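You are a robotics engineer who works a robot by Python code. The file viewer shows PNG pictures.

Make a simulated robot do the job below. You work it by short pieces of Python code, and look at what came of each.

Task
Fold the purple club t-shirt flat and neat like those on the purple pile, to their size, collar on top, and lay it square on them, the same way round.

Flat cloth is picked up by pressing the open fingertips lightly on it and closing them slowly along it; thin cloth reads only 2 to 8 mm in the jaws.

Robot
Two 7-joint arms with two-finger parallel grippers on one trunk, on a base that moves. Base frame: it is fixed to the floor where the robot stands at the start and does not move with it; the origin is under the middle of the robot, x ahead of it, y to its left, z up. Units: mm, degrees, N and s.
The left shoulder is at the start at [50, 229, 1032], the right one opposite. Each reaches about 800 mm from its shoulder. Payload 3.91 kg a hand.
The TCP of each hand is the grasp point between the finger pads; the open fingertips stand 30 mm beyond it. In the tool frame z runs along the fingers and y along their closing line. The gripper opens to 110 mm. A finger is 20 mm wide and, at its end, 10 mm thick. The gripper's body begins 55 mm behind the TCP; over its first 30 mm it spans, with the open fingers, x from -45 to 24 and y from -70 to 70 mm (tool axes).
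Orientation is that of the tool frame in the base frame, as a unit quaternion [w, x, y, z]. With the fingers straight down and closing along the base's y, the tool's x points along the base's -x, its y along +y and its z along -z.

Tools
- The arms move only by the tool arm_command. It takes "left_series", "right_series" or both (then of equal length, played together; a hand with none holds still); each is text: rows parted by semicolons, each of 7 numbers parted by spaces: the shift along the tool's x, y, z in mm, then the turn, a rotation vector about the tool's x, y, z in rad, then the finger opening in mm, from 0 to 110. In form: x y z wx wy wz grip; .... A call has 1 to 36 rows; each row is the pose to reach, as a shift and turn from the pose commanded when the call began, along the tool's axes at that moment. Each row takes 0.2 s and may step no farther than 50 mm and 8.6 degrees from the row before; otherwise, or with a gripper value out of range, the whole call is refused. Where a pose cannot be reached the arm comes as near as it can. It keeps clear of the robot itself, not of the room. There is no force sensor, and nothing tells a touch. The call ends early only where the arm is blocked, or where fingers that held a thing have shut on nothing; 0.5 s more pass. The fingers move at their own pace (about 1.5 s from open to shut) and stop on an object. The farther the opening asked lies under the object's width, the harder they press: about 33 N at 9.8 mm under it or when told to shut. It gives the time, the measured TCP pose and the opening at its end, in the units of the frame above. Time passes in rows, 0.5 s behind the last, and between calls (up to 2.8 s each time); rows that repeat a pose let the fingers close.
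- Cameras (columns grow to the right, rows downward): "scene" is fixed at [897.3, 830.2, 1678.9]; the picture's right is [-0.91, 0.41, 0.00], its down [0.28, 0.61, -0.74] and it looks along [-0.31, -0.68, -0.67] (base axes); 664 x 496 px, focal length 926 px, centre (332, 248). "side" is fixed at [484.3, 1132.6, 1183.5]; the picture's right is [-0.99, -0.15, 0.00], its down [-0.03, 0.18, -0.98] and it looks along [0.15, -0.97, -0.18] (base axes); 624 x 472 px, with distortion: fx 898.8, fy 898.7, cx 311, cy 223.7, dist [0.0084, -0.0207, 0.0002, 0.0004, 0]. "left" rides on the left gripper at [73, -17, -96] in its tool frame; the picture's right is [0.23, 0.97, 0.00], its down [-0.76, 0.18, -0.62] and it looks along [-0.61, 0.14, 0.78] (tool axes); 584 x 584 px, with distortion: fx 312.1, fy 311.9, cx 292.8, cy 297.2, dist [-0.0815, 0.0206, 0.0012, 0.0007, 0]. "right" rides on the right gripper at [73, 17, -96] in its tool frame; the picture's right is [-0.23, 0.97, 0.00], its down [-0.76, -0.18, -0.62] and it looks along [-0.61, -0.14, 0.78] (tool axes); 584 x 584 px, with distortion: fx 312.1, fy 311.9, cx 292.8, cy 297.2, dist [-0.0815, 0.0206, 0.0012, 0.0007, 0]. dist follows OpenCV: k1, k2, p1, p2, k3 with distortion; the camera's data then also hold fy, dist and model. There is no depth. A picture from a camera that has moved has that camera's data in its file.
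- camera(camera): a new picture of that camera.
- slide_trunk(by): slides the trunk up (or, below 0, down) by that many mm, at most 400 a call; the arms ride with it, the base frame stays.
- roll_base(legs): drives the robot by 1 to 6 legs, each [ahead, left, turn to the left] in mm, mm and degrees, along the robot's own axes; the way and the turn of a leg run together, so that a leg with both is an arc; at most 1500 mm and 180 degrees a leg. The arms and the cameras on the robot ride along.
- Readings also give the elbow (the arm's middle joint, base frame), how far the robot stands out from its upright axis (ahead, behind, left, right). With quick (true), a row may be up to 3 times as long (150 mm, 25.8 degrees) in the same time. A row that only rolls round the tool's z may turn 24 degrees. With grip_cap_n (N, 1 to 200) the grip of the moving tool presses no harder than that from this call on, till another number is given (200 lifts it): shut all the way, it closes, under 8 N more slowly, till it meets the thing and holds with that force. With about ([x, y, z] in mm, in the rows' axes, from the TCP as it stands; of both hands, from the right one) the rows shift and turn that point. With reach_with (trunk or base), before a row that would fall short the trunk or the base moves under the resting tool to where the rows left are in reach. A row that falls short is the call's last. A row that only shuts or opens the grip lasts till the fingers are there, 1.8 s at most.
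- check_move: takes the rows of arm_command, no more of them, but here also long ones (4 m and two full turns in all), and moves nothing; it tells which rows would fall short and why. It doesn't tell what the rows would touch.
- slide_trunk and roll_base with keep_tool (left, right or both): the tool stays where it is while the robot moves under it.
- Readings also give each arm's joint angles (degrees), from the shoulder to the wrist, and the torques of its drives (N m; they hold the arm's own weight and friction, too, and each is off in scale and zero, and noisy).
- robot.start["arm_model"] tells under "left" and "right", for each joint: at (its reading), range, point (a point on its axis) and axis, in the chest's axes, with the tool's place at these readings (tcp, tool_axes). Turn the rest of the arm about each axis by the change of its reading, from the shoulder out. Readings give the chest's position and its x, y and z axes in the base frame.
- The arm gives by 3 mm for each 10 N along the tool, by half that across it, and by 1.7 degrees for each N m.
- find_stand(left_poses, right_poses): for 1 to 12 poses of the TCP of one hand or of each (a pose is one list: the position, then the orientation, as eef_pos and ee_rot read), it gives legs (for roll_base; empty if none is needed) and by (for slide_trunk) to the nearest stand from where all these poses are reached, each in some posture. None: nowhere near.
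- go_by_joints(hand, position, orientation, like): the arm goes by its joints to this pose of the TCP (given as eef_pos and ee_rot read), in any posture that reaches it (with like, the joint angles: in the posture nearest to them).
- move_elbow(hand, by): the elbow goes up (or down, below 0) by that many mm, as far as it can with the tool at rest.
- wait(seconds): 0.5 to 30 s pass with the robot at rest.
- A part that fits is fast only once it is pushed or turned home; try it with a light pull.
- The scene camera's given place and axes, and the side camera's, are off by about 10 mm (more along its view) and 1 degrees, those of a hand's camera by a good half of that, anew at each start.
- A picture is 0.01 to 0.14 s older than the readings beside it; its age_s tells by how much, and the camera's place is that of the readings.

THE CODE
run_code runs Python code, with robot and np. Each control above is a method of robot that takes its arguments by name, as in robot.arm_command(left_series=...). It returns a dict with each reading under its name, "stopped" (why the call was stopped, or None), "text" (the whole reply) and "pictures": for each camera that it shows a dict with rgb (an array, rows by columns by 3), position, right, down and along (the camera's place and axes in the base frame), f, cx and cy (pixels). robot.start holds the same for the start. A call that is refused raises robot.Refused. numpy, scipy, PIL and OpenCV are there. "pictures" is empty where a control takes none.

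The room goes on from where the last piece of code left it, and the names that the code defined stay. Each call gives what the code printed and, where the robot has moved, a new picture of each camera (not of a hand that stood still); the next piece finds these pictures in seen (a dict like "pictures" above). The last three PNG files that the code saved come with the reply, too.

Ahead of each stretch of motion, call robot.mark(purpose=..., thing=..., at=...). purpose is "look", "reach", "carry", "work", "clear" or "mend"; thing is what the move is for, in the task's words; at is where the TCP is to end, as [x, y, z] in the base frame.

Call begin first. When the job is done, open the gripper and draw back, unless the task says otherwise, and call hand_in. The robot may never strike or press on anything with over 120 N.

Request:
begin()

```text
The code runs in /workdir/runs/start0.
time: 0.0
left_eef_pos: [414.8, 257.1, 1040.6]
left_ee_rot: [0.003, -0.002, 1.0, -0.003]
left_width: 110.0
left_joint angles: [137.7, 51.3, -115.3, 101.9, -59.6, 97.3, -133.7]
left_joint torques: [9.91, -3.44, 5.47, -2.91, -0.3, -0.13, 0.04]
left_elbow: [195.9, 459.9, 1179.9]
right_eef_pos: [402.0, -118.9, 1085.7]
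right_ee_rot: [0.004, -0.001, 1.0, 0.002]
right_width: 110.0
right_joint angles: [135.0, 31.2, -103.6, 95.3, -51.6, 97.2, -118.1]
right_joint torques: [15.47, -1.37, 4.71, -3.92, -0.22, -0.14, -0.05]
right_elbow: [248.0, -373.0, 1223.0]
trunk travel left (down, up): [-252.0, 251.0]
robot x, y, heading: [-3.4, 0.3, 0.1]
stands out: [460.0, 300.0, 530.0, 440.0]
chest position: [0.0, 0.0, 1032.0]
chest axes: [[1.0, 0.0, 0.0], [0.0, 1.0, 0.0], [0.0, 0.0, 1.0]]
at 0 s; pictures: scene, right, left, side
```

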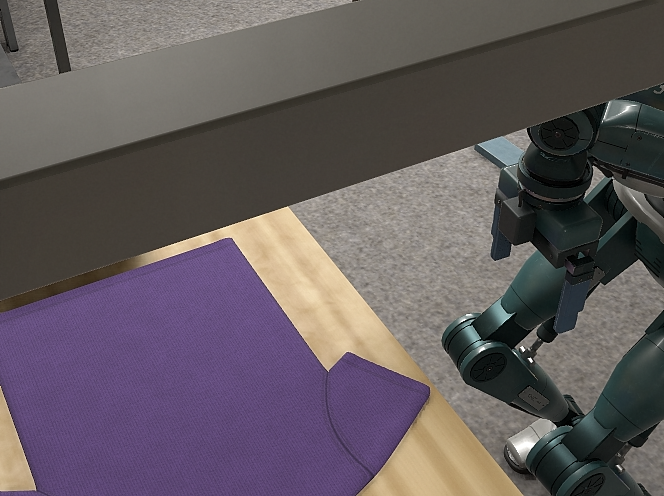

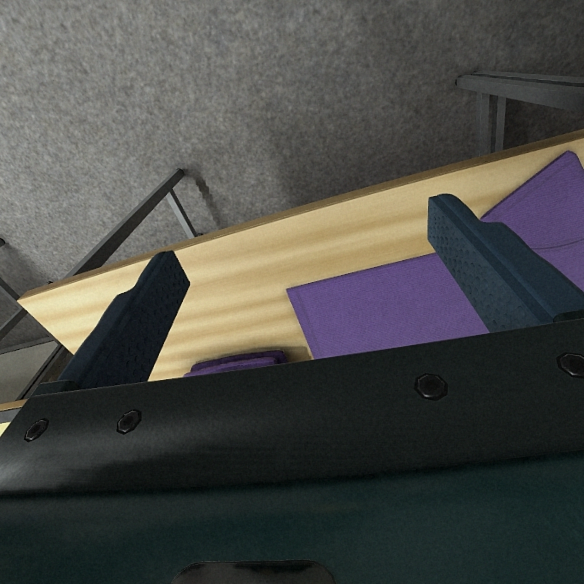

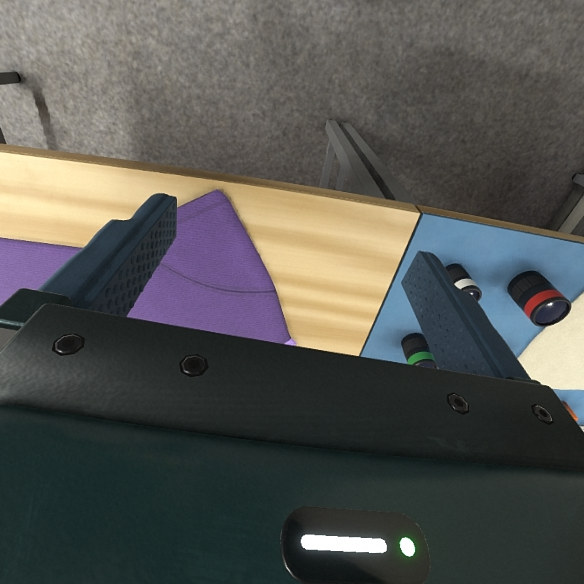

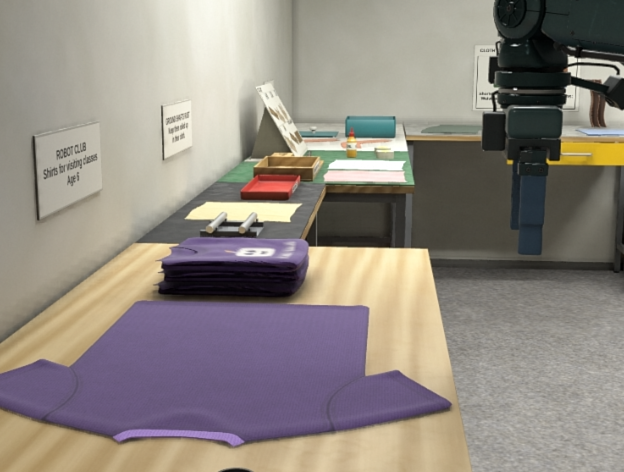

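```python
import numpy as np, cv2, json
from PIL import Image
st=robot.start
print(st.keys())
for k,p in st['pictures'].items():
    print(k,{kk:(vv if kk!='rgb' else vv.shape) for kk,vv in p.items()})
print(st['arm_model'])
print(st['text'])
def save(p,name,scale=2,crop=None):
    im=p['rgb']
    if crop: im=im[crop[1]:crop[3],crop[0]:crop[2]]
    im=cv2.resize(im,None,fx=scale,fy=scale,interpolation=cv2.INTER_CUBIC)
    Image.fromarray(im).save(name)
P0=st['pictures']
save(P0['side'],'side0.png',2.5)
save(P0['scene'],'scene0.png',2)
save(P0['side'],'side0c.png',6,(140,220,330,320))
```

```text
dict_keys(['stopped', 'text', 'time', 'left_eef_pos', 'left_ee_rot', 'left_width', 'left_joint angles', 'left_joint torques', 'left_elbow', 'right_eef_pos', 'right_ee_rot', 'right_width', 'right_joint angles', 'right_joint torques', 'right_elbow', 'trunk travel left (down, up)', 'robot x, y, heading', 'stands out', 'chest position', 'chest axes', 'pictures', 'arm_model'])
scene {'position': array([ 897.3,  830.2, 1678.9]), 'right': array([-0.9105,  0.4135,  0.    ]), 'down': array([ 0.276 ,  0.6076, -0.7448]), 'along': array([-0.308 , -0.6781, -0.6673]), 'f': 925.5, 'cx': 332.0, 'cy': 248.0, 'age_s': 0.139, 'rgb': (496, 664, 3)}
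right {'position': array([ 327.6, -103. , 1180.5]), 'right': array([0.2257, 0.9742, 0.0058]), 'down': array([ 0.7562, -0.1791,  0.6294]), 'along': array([ 0.6142, -0.1376, -0.7771]), 'f': 312.1, 'cx': 292.8, 'cy': 297.2, 'fy': 311.9, 'dist': array([-0.0815,  0.0206,  0.0012,  0.0007,  0.    ]), 'model': 'radial', 'age_s': 0.136, 'rgb': (584, 584, 3)}
left {'position': array([ 342.2,  240.5, 1135.8]), 'right': array([-0.2311,  0.9729, -0.006 ]), 'down': array([0.7574, 0.1838, 0.6266]), 'along': array([ 0.6107,  0.1402, -0.7794]), 'f': 312.1, 'cx': 292.8, 'cy': 297.2, 'fy': 311.9, 'dist': array([-0.0815,  0.0206,  0.0012,  0.0007,  0.    ]), 'model': 'radial', 'age_s': 0.11, 'rgb': (584, 584, 3)}
side {'position': array([ 484.3, 1132.6, 1183.5]), 'right': array([-0.9888, -0.1495,  0.    ]), 'down': array([-0.0273,  0.1805, -0.9832]), 'along': array([ 0.147 , -0.9722, -0.1825]), 'f': 898.8, 'cx': 311.0, 'cy': 223.7, 'fy': 898.7, 'dist': array([ 0.0084, -0.0207,  0.0002,  0.0004,  0.    ]), 'model': 'radial', 'age_s': 0.131, 'rgb': (472, 624, 3)}
{'left': {'at': [137.71, 51.28, -115.28, 101.86, -59.63, 97.31, -133.69], 'range': [[-66.0, 170.0], [-23.0, 147.0], [-147.0, 147.0], [2.0, 144.0], [-164.0, 164.0], [-115.0, 115.0], [-172.0, 172.0]], 'point': [[50.0, 164.6, 0.0], [50.0, 229.0, 0.0], [89.1, 301.6, 43.0], [196.3, 459.5, 148.1], [273.8, 404.0, 171.1], [413.9, 258.3, 198.5], [414.2, 258.0, 143.5]], 'axis': [[0.0, -1.0, 0.0], [-0.7398, 0.0, 0.6729], [-0.4209, -0.7802, -0.4628], [0.4447, 0.2672, -0.8549], [-0.6872, 0.7139, -0.1344], [0.7204, 0.6935, 0.0001], [-0.0051, 0.0051, 1.0]], 'slides': [False, False, False, False, False, False, False], 'tcp': [414.9, 257.3, 8.5], 'tool_axes': [[-1.0, -0.0038, -0.0051], [-0.0038, 1.0, -0.0052], [0.0051, -0.0051, -1.0]]}, 'right': {'at':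 [135.03, 31.24, -103.64, 95.29, -51.63, 97.24, -118.1], 'range': [[-66.0, 170.0], [-23.0, 147.0], [-147.0, 147.0], [2.0, 144.0], [-164.0, 164.0], [-115.0, 115.0], [-172.0, 172.0]], 'point': [[50.0, -164.6, 0.0], [50.0, -229.0, 0.0], [106.2, -277.2, 56.3], [247.8, -373.2, 191.3], [305.4, -297.9, 216.5], [400.3, -119.4, 243.7], [400.8, -119.2, 188.7]], 'axis': [[0.0, -1.0, 0.0], [0.7075, 0.0, -0.7067], [0.6042, -0.5186, 0.6049], [-0.6011, 0.2017, 0.7733], [0.4651, 0.8752, 0.1333], [-0.8826, 0.47, -0.0059], [0.0087, 0.0037, -1.0]], 'slides': [False, False, False, False, False, False, False], 'tcp': [402.0, -118.7, 53.7], 'tool_axes': [[-1.0, -0.0011, -0.0087], [-0.0012, 1.0, 0.0036], [0.0087, 0.0037, -1.0]]}}
time: 0.0
left_eef_pos: [414.8, 257.1, 1040.6]
left_ee_rot: [0.003, -0.002, 1.0, -0.003]
left_width: 110.0
left_joint angles: [137.7, 51.3, -115.3, 101.9, -59.6, 97.3, -133.7]
left_joint torques: [9.91, -3.44, 5.47, -2.91, -0.3, -0.13, 0.04]
left_elbow: [195.9, 459.9, 1179.9]
right_eef_pos: [402.0, -118.9, 1085.7]
right_ee_rot: [0.004, -0.001, 1.0, 0.002]
right_width: 110.0
right_joint angles: [135.0, 31.2, -103.6, 95.3, -51.6, 97.2, -118.1]
right_joint torques: [15.47, -1.37, 4.71, -3.92, -0.22, -0.14, -0.05]
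right_elbow: [248.0, -373.0, 1223.0]
trunk travel left (down, up): [-252.0, 251.0]
robot x, y, heading: [-3.4, 0.3, 0.1]
stands out: [460.0, 300.0, 530.0, 440.0]
chest position: [0.0, 0.0, 1032.0]
chest axes: [[1.0, 0.0, 0.0], [0.0, 1.0, 0.0], [0.0, 0.0, 1.0]]
at 0 s; pictures: side0.png, scene0.png, side0c.png
```

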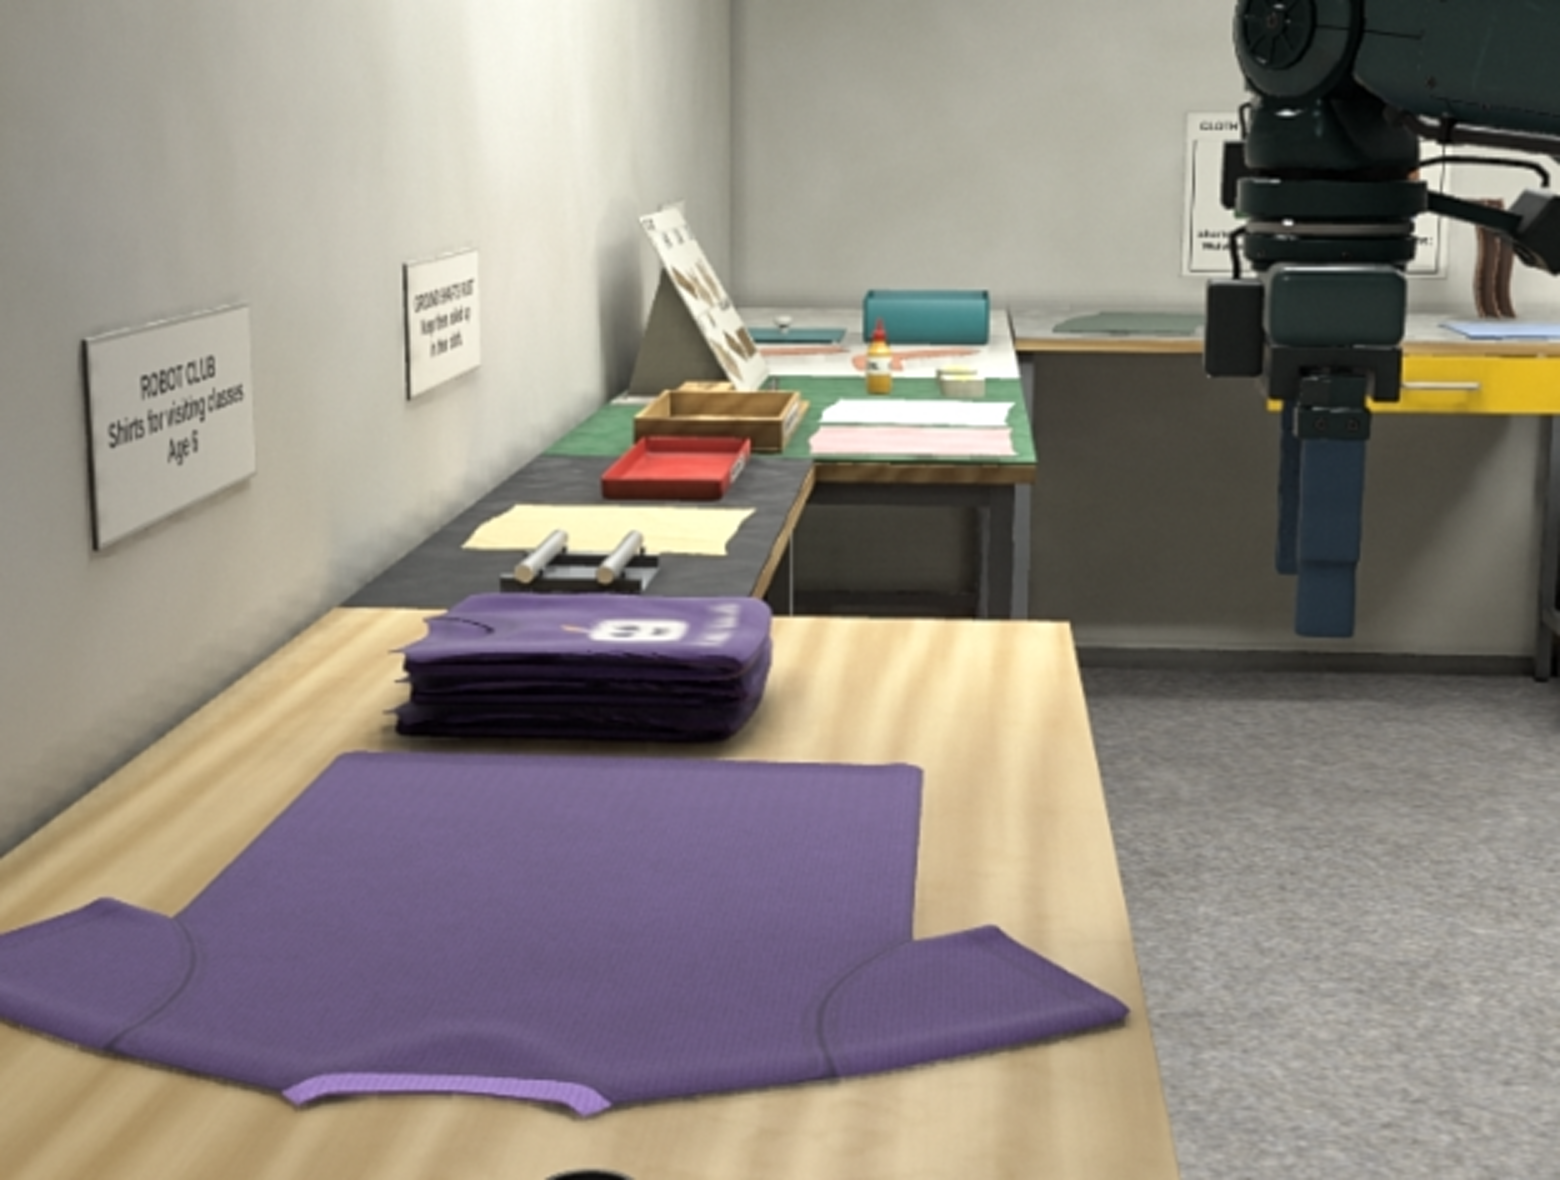

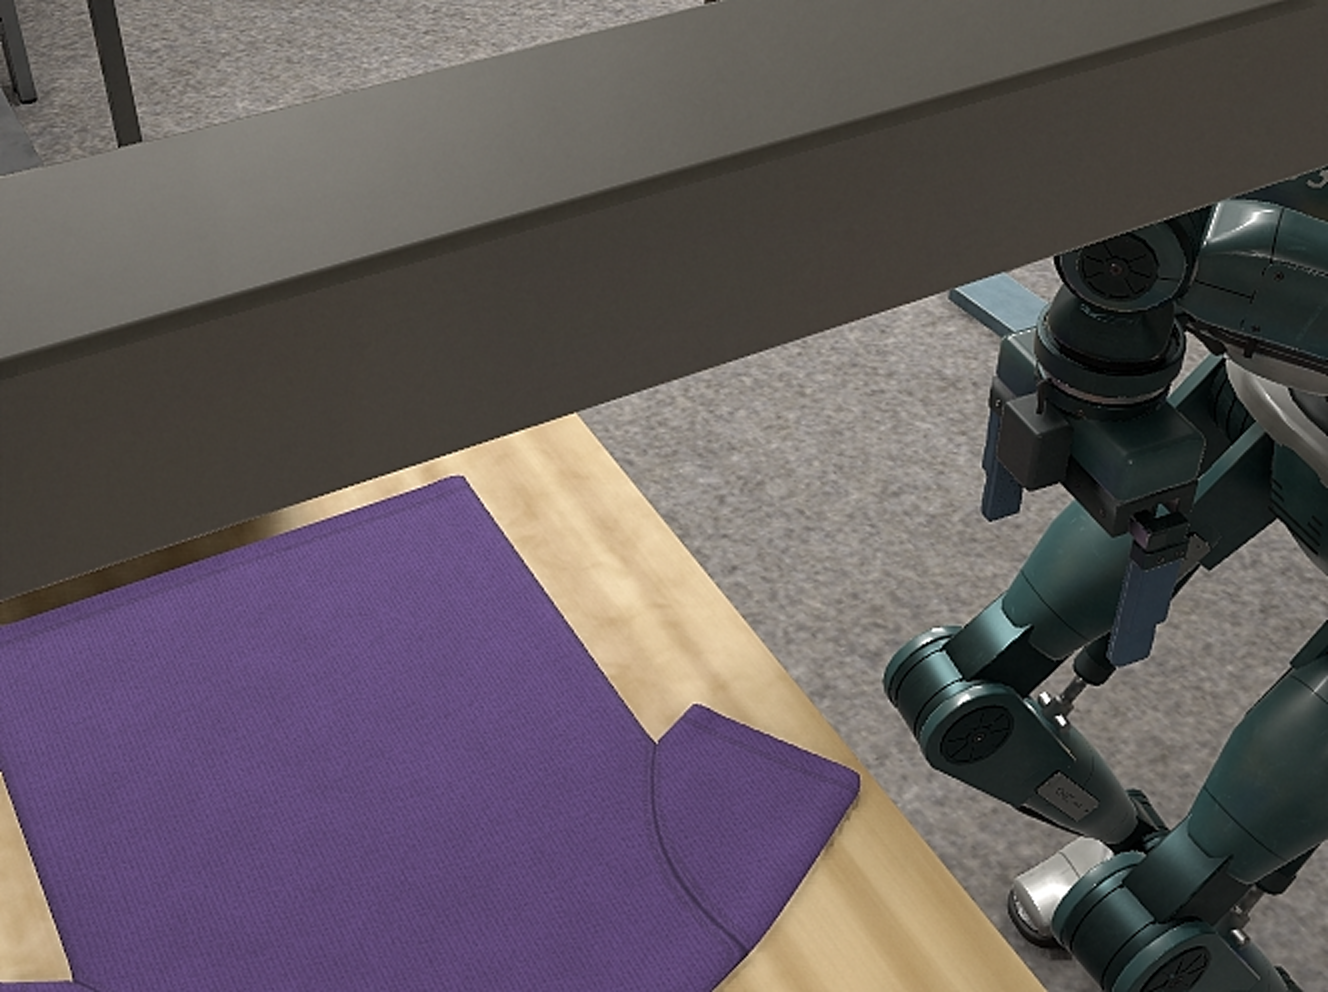

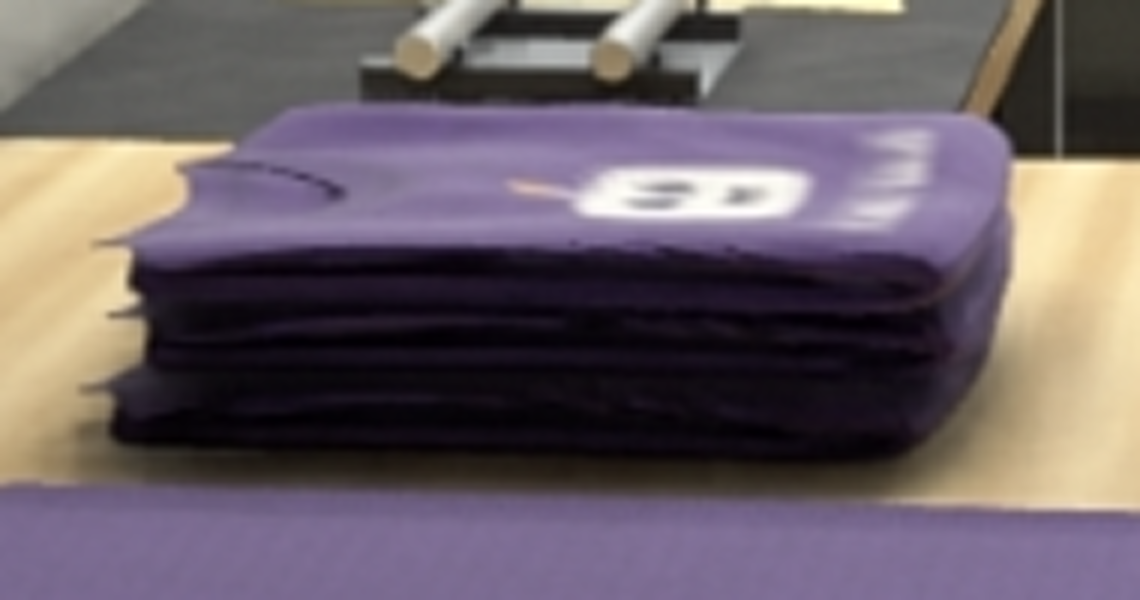

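```python
def ray(p,uv):
    K=np.array([[p['f'],0,p['cx']],[0,p.get('fy',p['f']),p['cy']],[0,0,1.]])
    d=p.get('dist',np.zeros(5))
    n=cv2.undistortPointsIter(np.array([[uv]],float),K,np.array(d,float),None,None,(3,100,1e-9))[0,0]
    v=n[0]*p['right']+n[1]*p['down']+p['along']
    return np.array(p['position'],float),v/np.linalg.norm(v)
def proj(p,X):
    X=np.atleast_2d(X)-p['position']
    R=np.array([p['right'],p['down'],p['along']])
    c=X@R.T
    K=np.array([[p['f'],0,p['cx']],[0,p.get('fy',p['f']),p['cy']],[0,0,1.]])
    uv,_=cv2.projectPoints(c.astype(float),np.zeros(3),np.zeros(3),K,np.array(p.get('dist',np.zeros(5)),float))
    return uv[:,0]
def onz(p,uv,z):
    o,v=ray(p,uv); return o+v*(z-o[2])/v[2]
def tri(obs):
    A=np.zeros((3,3));b=np.zeros(3)
    rs=[ray(p,uv) for p,uv in obs]
    for o,v in rs:
        M=np.eye(3)-np.outer(v,v);A+=M;b+=M@o
    X=np.linalg.solve(A,b)
    return X.round(1),[round(float(np.linalg.norm(np.cross(X-o,v))),1) for o,v in rs]
S,C,L,R=P0['side'],P0['scene'],P0['left'],P0['right']
print('hem near',tri([(S,(368.6,306.5)),(C,(231,237.5)),(R,(286.5,289))]))
print('hem near',tri([(S,(368.6,306.5)),(C,(231,237.5))]))
print('underarm near',tri([(S,(365,375.5)),(C,(328,371.5)),(R,(480,219))]))
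print('sleeve low near',tri([(S,(398.5,370.5)),(C,(348,351.5)),]))
print('sleeve tip near',tri([(S,(451.5,405.5)),(C,(430,389)),(L,(220,189)),(R,(571,150))]))
print('shoulder near',tri([(S,(334,431)),(C,(375.5,475)),(L,(277,292))]))
print('underarm far',tri([(S,(70,366.5)),(C,(36,490.5))]))
save(L,'l0.png',2);save(R,'r0.png',2)
```

```text
hem near (array([ 603.6, -168. ,  802.8]), [15.6, 19.8, 8.0])
hem near (array([ 604.3, -138.9,  815.1]), [15.4, 15.4])
underarm near (array([573.8, 117.5, 790.3]), [19.8, 17.9, 12.5])
sleeve low near (array([545.2, 126.9, 814.7]), [14.4, 14.4])
sleeve tip near (array([478.2, 199.9, 802. ]), [11.9, 19.2, 11.6, 4.2])
shoulder near (array([597. , 285.8, 802. ]), [12.3, 16.9, 8.6])
underarm far (array([939.5, 163. , 811.6]), [17.1, 17.1])
at 0 s; pictures: l0.png, r0.png
```

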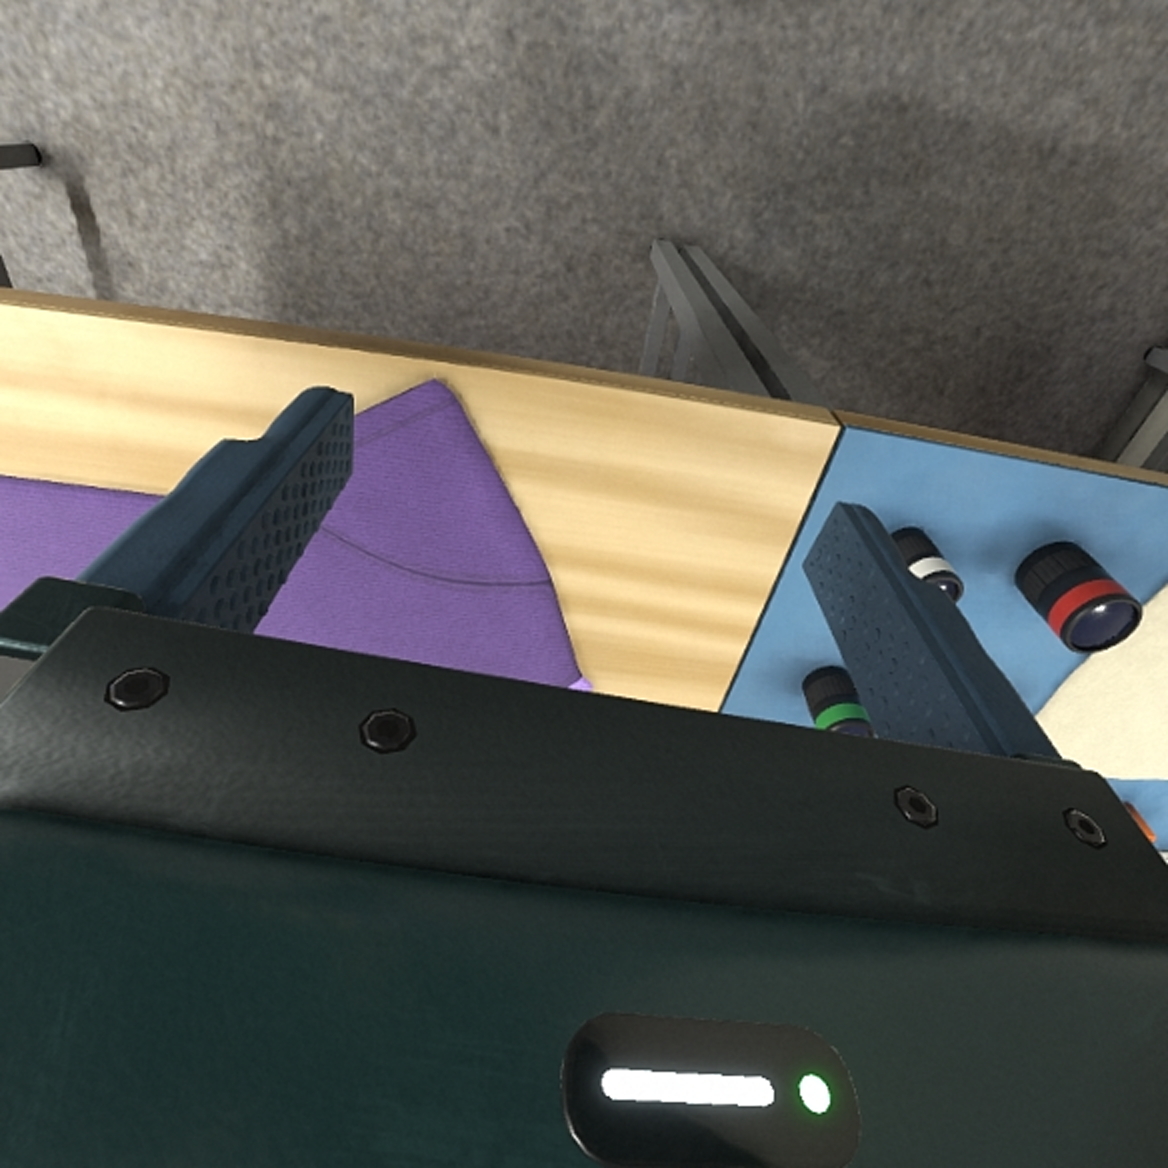

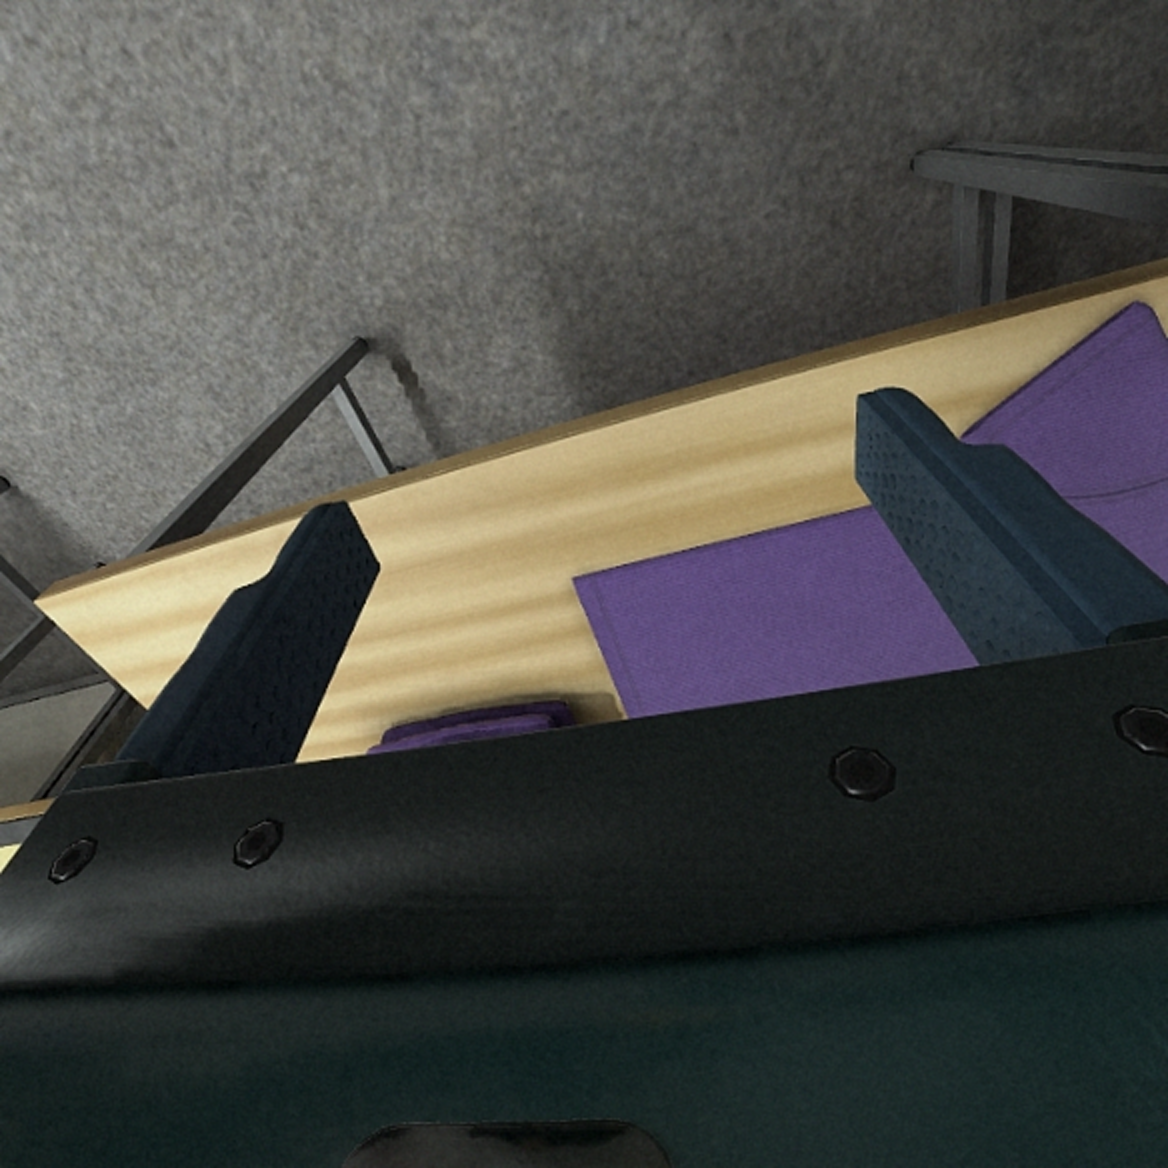

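```python
def zoom(p,crop,name,scale=5,step=10,gain=1.0):
    im=p['rgb'][crop[1]:crop[3],crop[0]:crop[2]]
    im=np.clip((im/255.)**(1/gain)*255,0,255).astype(np.uint8)
    im=cv2.resize(im,None,fx=scale,fy=scale,interpolation=cv2.INTER_CUBIC).copy()
    for u in range((crop[0]//step+1)*step,crop[2],step):
        x=int((u-crop[0]+0.5)*scale); cv2.line(im,(x,0),(x,8),(255,255,0),1)
        if u%(2*step)==0: cv2.putText(im,str(u),(x-12,20),0,0.4,(255,255,0),1)
    for v in range((crop[1]//step+1)*step,crop[3],step):
        y=int((v-crop[1]+0.5)*scale); cv2.line(im,(0,y),(8,y),(255,255,0),1)
        if v%(2*step)==0: cv2.putText(im,str(v),(10,y+4),0,0.4,(255,255,0),1)
    Image.fromarray(im).save(name)
zoom(C,(420,80,664,496),'z1.png',3,gain=1.6)
zoom(S,(470,100,580,270),'z2.png',6,gain=1.6)
zoom(C,(470,200,620,350),'z3.png',6,gain=1.6)
```

```text
at 0 s; pictures: z1.png, z2.png, z3.png
```

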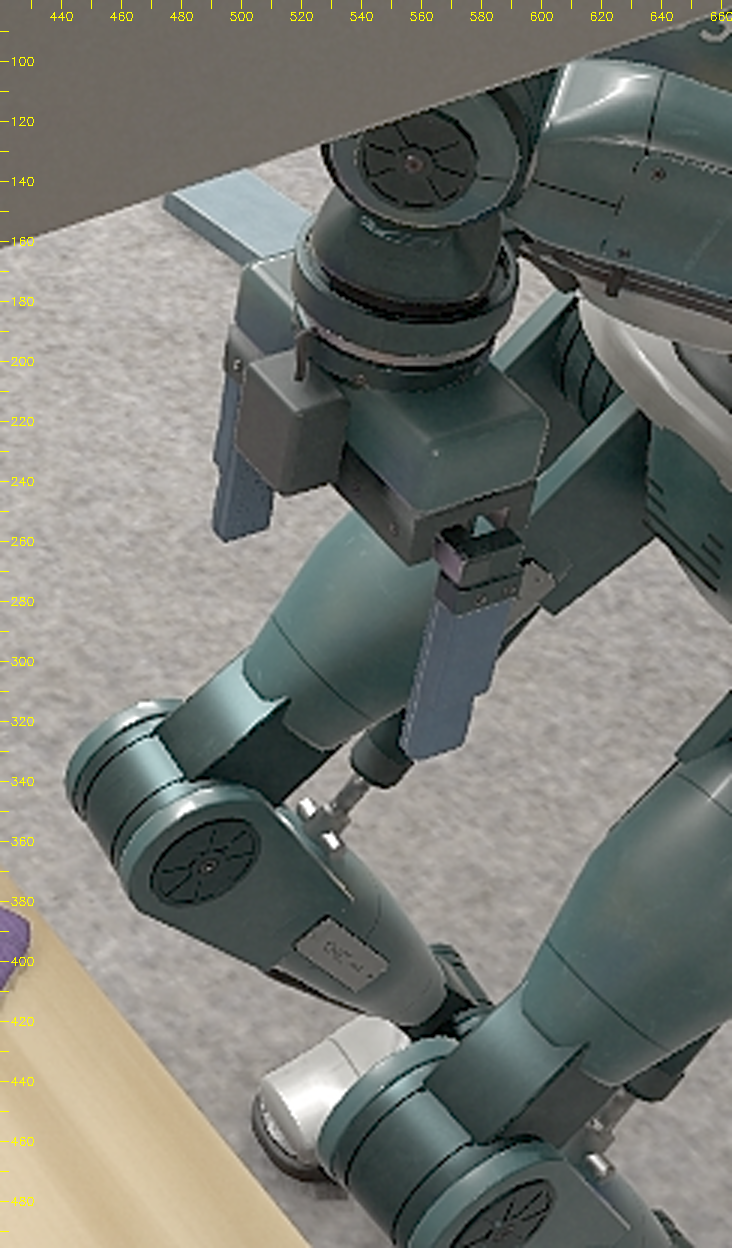

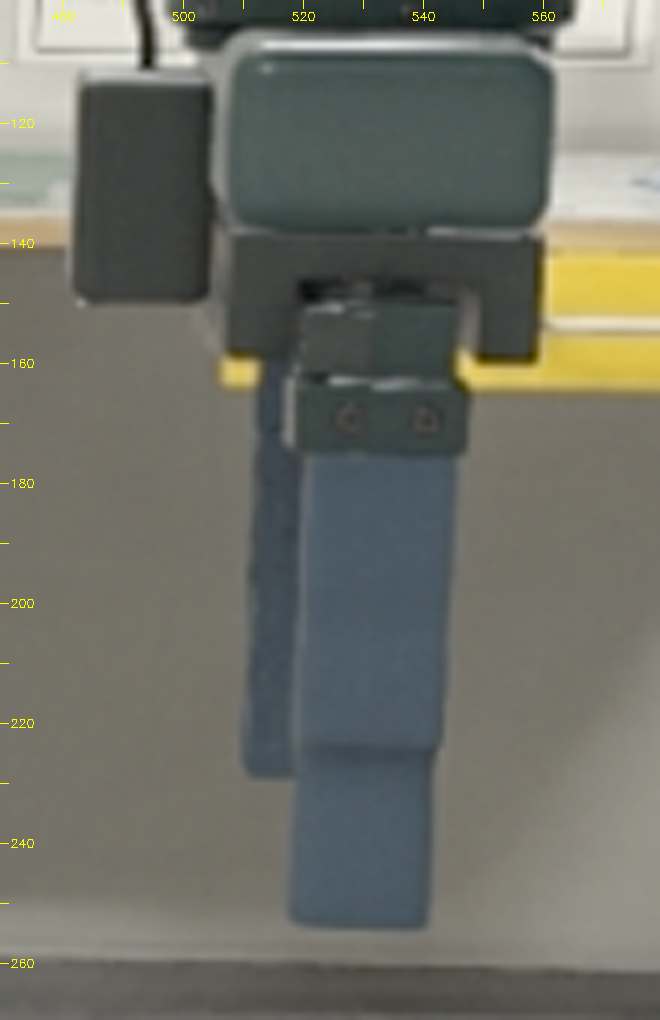

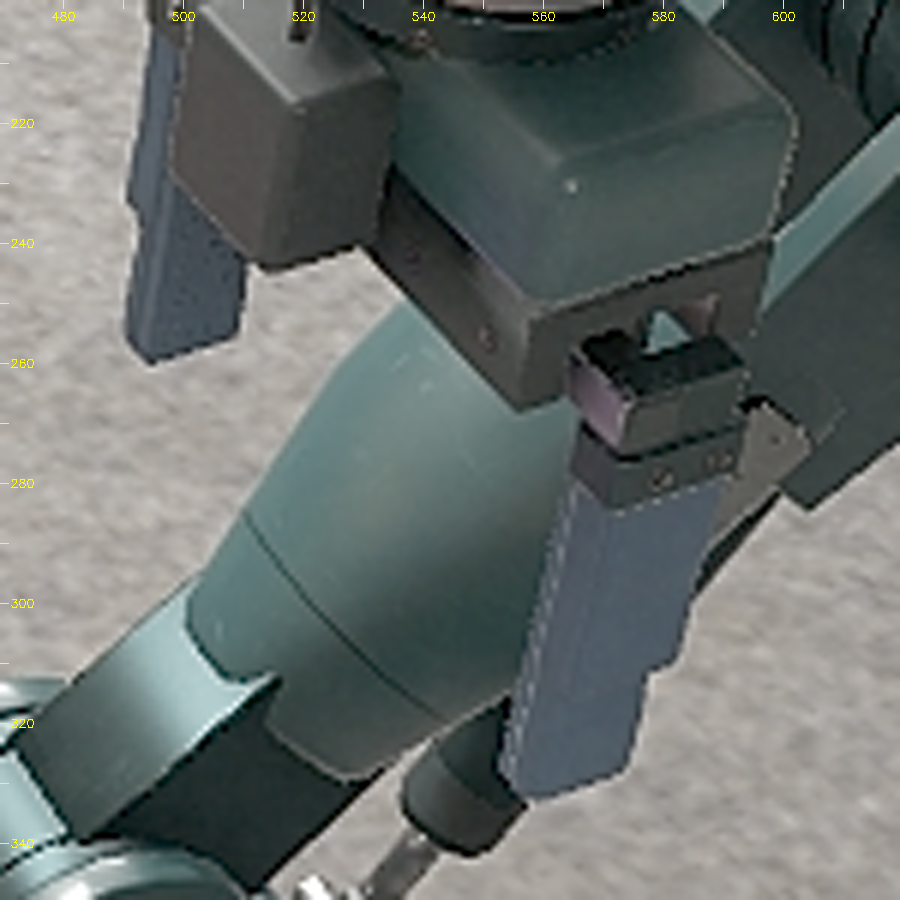

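```python
from scipy.spatial.transform import Rotation as Rot
from scipy.optimize import least_squares
def q2R(q): return Rot.from_quat([q[1],q[2],q[3],q[0]]).as_matrix()
def R2q(Rm):
    q=Rot.from_matrix(Rm).as_quat(); return [float(q[3]),float(q[0]),float(q[1]),float(q[2])]
def corr(p,c):
    # c: translation (camera axes, mm), rotation (camera axes, deg)
    Rm=np.array([p['right'],p['down'],p['along']]).T
    q=dict(p); q['position']=np.array(p['position'])+Rm@c[:3]
    R2=Rm@Rot.from_rotvec(np.radians(c[3:])).as_matrix()
    q['right'],q['down'],q['along']=R2.T
    return q
Tl=np.array(st['left_eef_pos']);Rl=q2R(st['left_ee_rot'])
def tl(v): return Tl+Rl@np.array(v,float)
known=[('side',P0,tl([-10,64,30]),(517.8,253.5)),('side',P0,tl([10,64,30]),(540.8,254)),('side',P0,tl([-10,-55,30]),(510.5,229)),
       ('scene',P0,tl([-10,64,30]),(557.5,333)),('scene',P0,tl([10,64,30]),(574,327.5)),('scene',P0,tl([-10,-55,30]),(494.5,260.3)),('scene',P0,tl([10,-55,30]),(509.5,255.5))]
for n,PP,X,uv in known: print(n,proj(PP[n],X).round(1),uv)
for crop,p,n in [((250,130,584,400),R,'z1.png'),((130,150,430,380),L,'z2.png'),((200,220,450,496),C,'z3.png')]:
    zoom(p,crop,n,4)
```

```text
side [[510.7 251.9]] (517.8, 253.5)
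side [[533.4 252.7]] (540.8, 254)
side [[502.6 226.9]] (510.5, 229)
scene [[549.  305.4]] (557.5, 333)
scene [[565.4 299.7]] (574, 327.5)
scene [[486.8 234.8]] (494.5, 260.3)
scene [[502.2 229.9]] (509.5, 255.5)
at 0 s; pictures: z1.png, z2.png, z3.png
```

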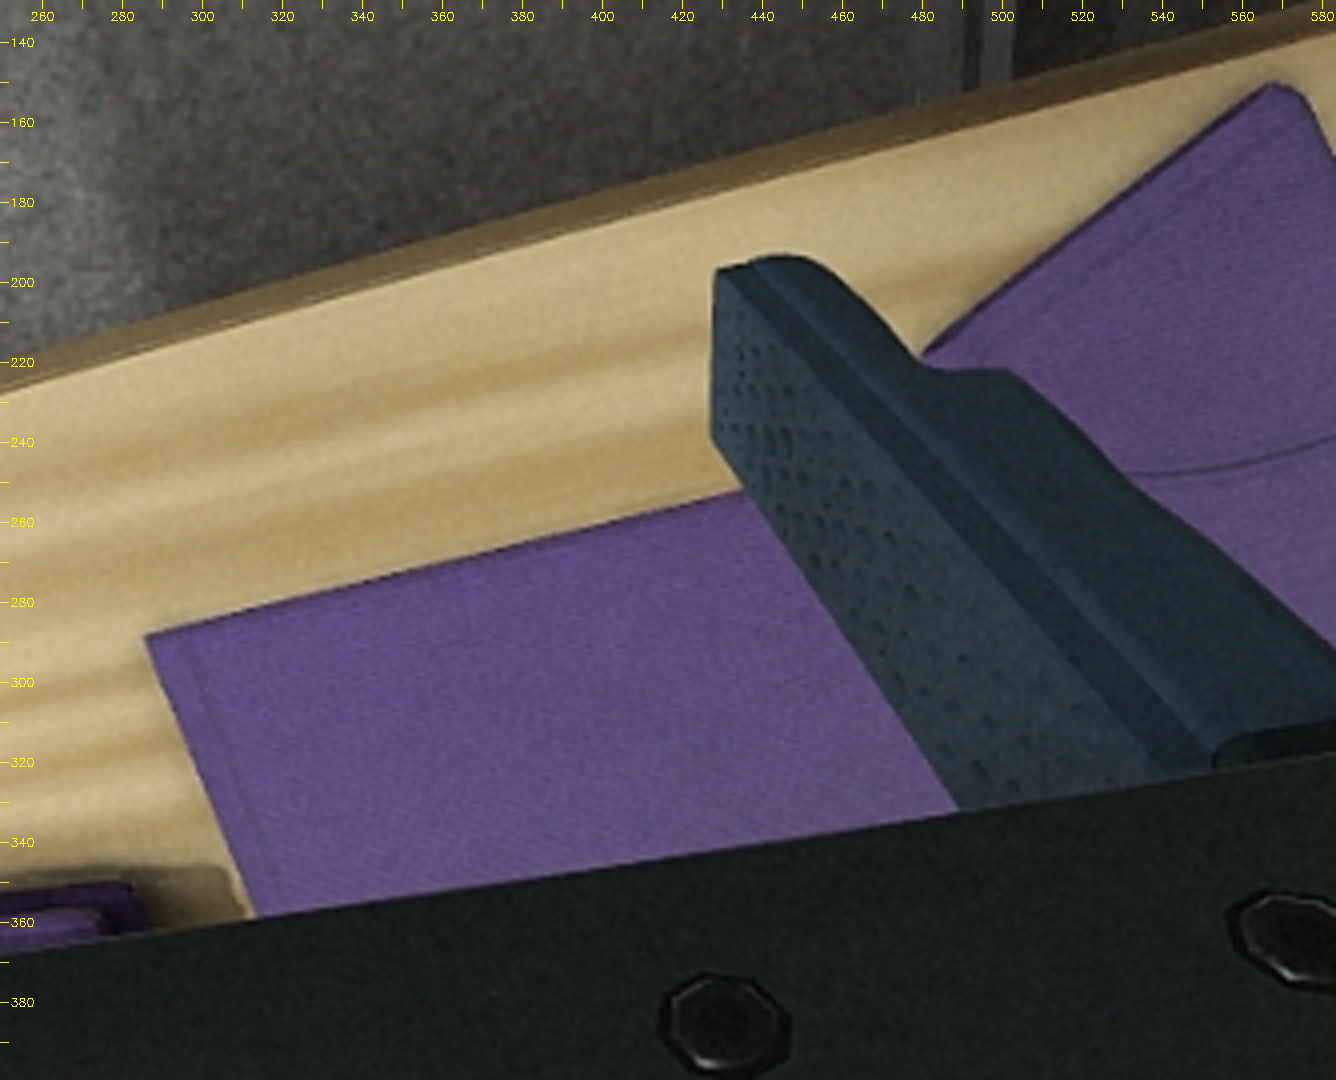

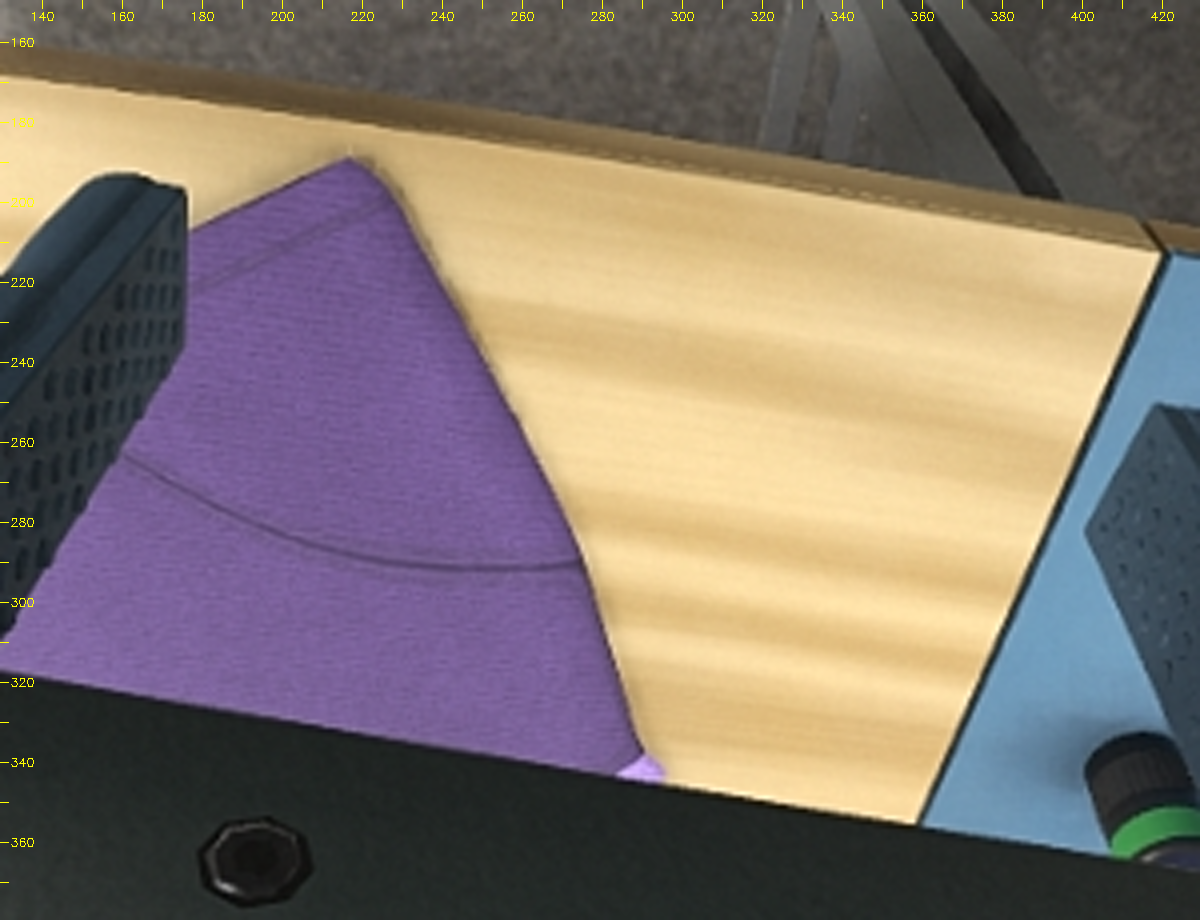

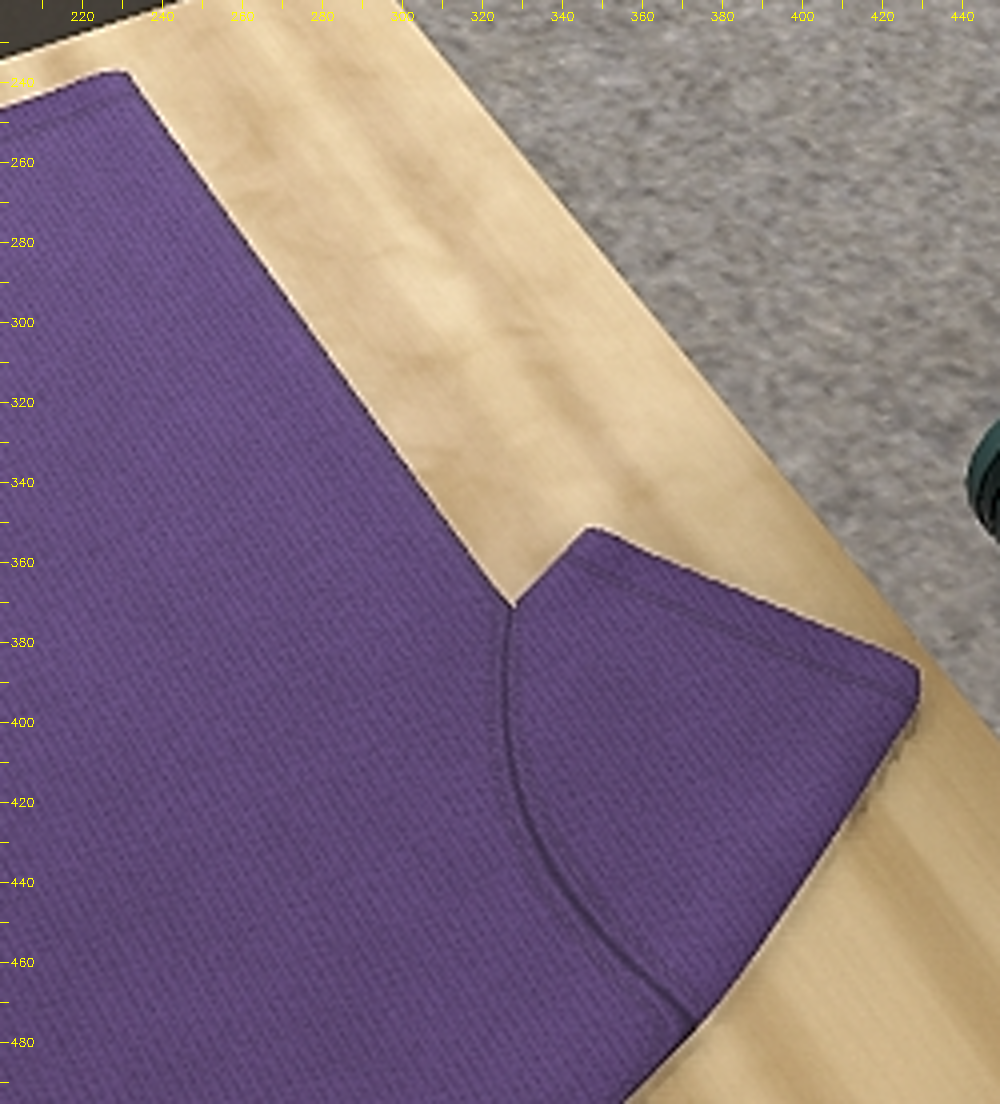

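```python
Tr=np.array(st['right_eef_pos']);Rr=q2R(st['right_ee_rot'])
def tr(v): return Tr+Rr@np.array(v,float)
for v in [(10,-55,30),(-10,-55,30),(10,55,30),(-10,55,30)]:
    print(v,proj(L,tl(v)).round(1),proj(R,tr(v)).round(1))
known2=[('left',P0,tl([10,-55,30]),(176.3,196.5)),('left',P0,tl([-10,-55,30]),(176,236.5)),('left',P0,tl([10,55,30]),(418.5,250.5)),('left',P0,tl([-10,55,30]),(400.8,282)),
 ('right',P0,tr([10,55,30]),(428.8,196.7)),('right',P0,tr([-10,55,30]),(427.3,239)),('right',P0,tr([10,-55,30]),(173,250.5)),('right',P0,tr([-10,-55,30]),(190,283))]
pts={ # name: (dz above table, obs)
 'hemN':(4,[('side',P0,(368.8,306.7)),('scene',P0,(231.5,237.3)),('right',P0,(286,288.7))]),
 'armN':(3,[('side',P0,(365,375.5)),('scene',P0,(328,371.5))]),
 'slvN':(4,[('side',P0,(398.5,370.3)),('scene',P0,(347.7,351)),('right',P0,(480,218.5))]),
 'tipN':(6,[('side',P0,(451,404)),('scene',P0,(429.5,387)),('left',P0,(217,188.7)),('right',P0,(568,150))]),
 'shN':(3,[('side',P0,(334,431)),('scene',P0,(374.5,476)),('left',P0,(275,290))]),
 'armF':(3,[('side',P0,(70,366.5)),('scene',P0,(36,490.5))]),
 'colN':(3,[('side',P0,(243.5,442)),('left',P0,(290.5,338))]),
 'tabC':(0,[('side',P0,(428,248.5)),('right',P0,(17.5,300.5))]),
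}
# table front edge points (straight line x = a + b*y)
edge=[('side',P0,(428,248.5)),('side',P0,(471.5,471)),('scene',P0,(303,224)),('scene',P0,(448,402)),('scene',P0,(524,495)),('left',P0,(130,168.5)),('left',P0,(300,192)),('left',P0,(420,212.5)),('right',P0,(250,228.5)),('right',P0,(400,185.5)),('right',P0,(580,138.5)),('right',P0,(17.5,300.5))]
names=['scene','side','left','right']
def BA(known,pts,edge,extra=None):
    pn=list(pts)
    def unpack(x):
        cs={n:x[6*i:6*i+6] for i,n in enumerate(names)}
        return cs,x[24],x[25],x[26],{n:x[27+2*i:29+2*i] for i,n in enumerate(pn)}
    def res(x):
        cs,zt,a,b,P=unpack(x); r=[]
        for n in names:
            s=np.array([7,7,12,.7,.7,.7]) if n in('scene','side') else np.array([4,4,5,.45,.45,.45])
            r+=list(cs[n]/s)
        for n,PP,X,uv in known:
            r+=list((proj(corr(PP[n],cs[n]),X)[0]-uv)/(3 if n in('scene','side') else 2.0))
        for k,(dz,obs) in pts.items():
            for n,PP,uv in obs:
                r+=list((proj(corr(PP[n],cs[n]),[*P[k],zt+dz])[0]-uv)/1.3)
        for n,PP,uv in edge:
            X=onz(corr(PP[n],cs[n]),uv,zt); r.append((X[0]-a-b*X[1])/1.5)
        return np.array(r)
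    x0=np.r_[np.zeros(24),800,460,0,np.concatenate([onz(pts[k][1][0][1][pts[k][1][0][0]],pts[k][1][0][2],800)[:2] for k in pn])]
    s=least_squares(res,x0,loss='soft_l1',f_scale=2)
    cov=np.linalg.inv(s.jac.T@s.jac)
    return unpack(s.x),s.fun,np.sqrt(np.diag(cov))
(CS,ZT,ea,eb,PT),fun,sd=BA(known+known2,pts,edge)
np.set_printoptions(precision=1,suppress=True,linewidth=150)
print({k:v.round(2).tolist() for k,v in CS.items()});print(ZT,sd[24],ea,eb,PT);print(fun)
def top(p,z,xr=(420,1150),yr=(-600,450),s=1.0,grid=50):
    # picture: up = +x, left = +y
    xs=np.arange(xr[1],xr[0],-1/s);ys=np.arange(yr[1],yr[0],-1/s)
    X,Y=np.meshgrid(xs,ys,indexing='ij')
    W=np.stack([X.ravel(),Y.ravel(),np.full(X.size,z)],1)
    Rm=np.array([p['right'],p['down'],p['along']]);c=(W-p['position'])@Rm.T
    a=c[:,0]/c[:,2];b=c[:,1]/c[:,2];r2=a*a+b*b
    k1,k2,p1,p2,k3=p.get('dist',np.zeros(5));f=1+k1*r2+k2*r2*r2
    u=p['f']*(a*f+2*p1*a*b+p2*(r2+2*a*a))+p['cx'];v=p.get('fy',p['f'])*(b*f+p1*(r2+2*b*b)+2*p2*a*b)+p['cy']
    u[c[:,2]<=0]=-9
    im=cv2.remap(p['rgb'],u.reshape(X.shape).astype(np.float32),v.reshape(X.shape).astype(np.float32),cv2.INTER_CUBIC)
    if grid:
        ov=im.copy()
        for x in range(int(np.ceil(xr[0]/grid))*grid,xr[1],grid):
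            r=int(round((xr[1]-x)*s));cv2.line(ov,(0,r),(im.shape[1],r),(0,255,255),1)
        for y in range(int(np.ceil(yr[0]/grid))*grid,yr[1],grid):
            c_=int(round((yr[1]-y)*s));cv2.line(ov,(c_,0),(c_,im.shape[0]),(0,255,255),1)
        im=cv2.addWeighted(ov,.3,im,.7,0)
        for x in range(int(np.ceil(xr[0]/grid))*grid,xr[1],grid): cv2.putText(im,str(x),(2,int((xr[1]-x)*s)+4),0,.4,(255,0,0),1)
        for y in range(int(np.ceil(yr[0]/grid))*grid,yr[1],grid): cv2.putText(im,str(y),(int((yr[1]-y)*s)-14,12),0,.4,(255,0,0),1)
    return im
def cc(PP,n): return corr(PP[n],CS[n])
Image.fromarray(top(cc(P0,'side'),ZT+4,yr=(-800,450),s=1.1)).save('t1.png')
Image.fromarray(top(cc(P0,'scene'),ZT+4,yr=(-800,450),s=1.1)).save('t2.png')
```

```text
(10, -55, 30) [[172.3 209. ]] [[177.2 261.4]]
(-10, -55, 30) [[172.2 248.9]] [[194.4 293.6]]
(10, 55, 30) [[410.4 258.9]] [[414.5 211.6]]
(-10, 55, 30) [[393.  291.5]] [[414.4 251.2]]
{'scene': [-1.87, -13.1, 12.54, 0.73, -0.26, -0.26], 'side': [3.24, -9.35, -1.94, -0.53, -0.74, -0.07], 'left': [-2.99, 4.1, 3.06, -0.12, 0.1, -0.15], 'right': [-1.6, 4.83, 9.58, 0.38, 0.01, -0.53]}
803.9936305065119 2.044640228323678 486.44118857669673 -0.07880342509652963 {'hemN': array([ 607.7, -178.3]), 'armN': array([583.6, 111.2]), 'slvN': array([546.8,  91.6]), 'tipN': array([480.5, 185.4]), 'shN': array([598.9, 273.4]), 'armF': array([947.4, 138. ]), 'colN': array([684.5, 314.3]), 'tabC': array([ 534.8, -611.7])}
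[-0.3 -1.9  1.   1.  -0.4 -0.4  0.5 -1.3 -0.2 -0.8 -1.1 -0.1 -0.7  1.   0.6 -0.3  0.2 -0.3 -0.4  1.2  1.9  0.8  0.  -1.2  0.3  0.2  0.3  0.4  0.2
 -0.4  0.2 -0.2  0.3 -0.4  0.1 -0.4  0.3 -0.4  0.  -0.2 -0.2  0.7  0.1 -0.7 -0.3  0.4 -0.4  0.  -0.3  0.7  0.2 -0.7  0.8  0.7  0.3  0.1  0.3  0.5
 -0.3  0.8  0.1  0.2 -0.2  0.  -1.1  0.6  0.3  0.3 -0.8 -1.2  0.4 -1.3  0.1 -0.9 -0.1  0.8  0.9  0.2 -0.  -0.3 -0.4  0.1  0.4 -0.6 -0.3  0.2  0.1
 -0.2 -0.  -0.1  0.1 -0.1 -0.   0.5 -0.1  0.1 -0.1  0.2 -0.3 -0.2 -0.3  0.4 -0.2 -0.1  0.3 -0.2  0.5  0.1]
at 0 s; pictures: t1.png, t2.png
```

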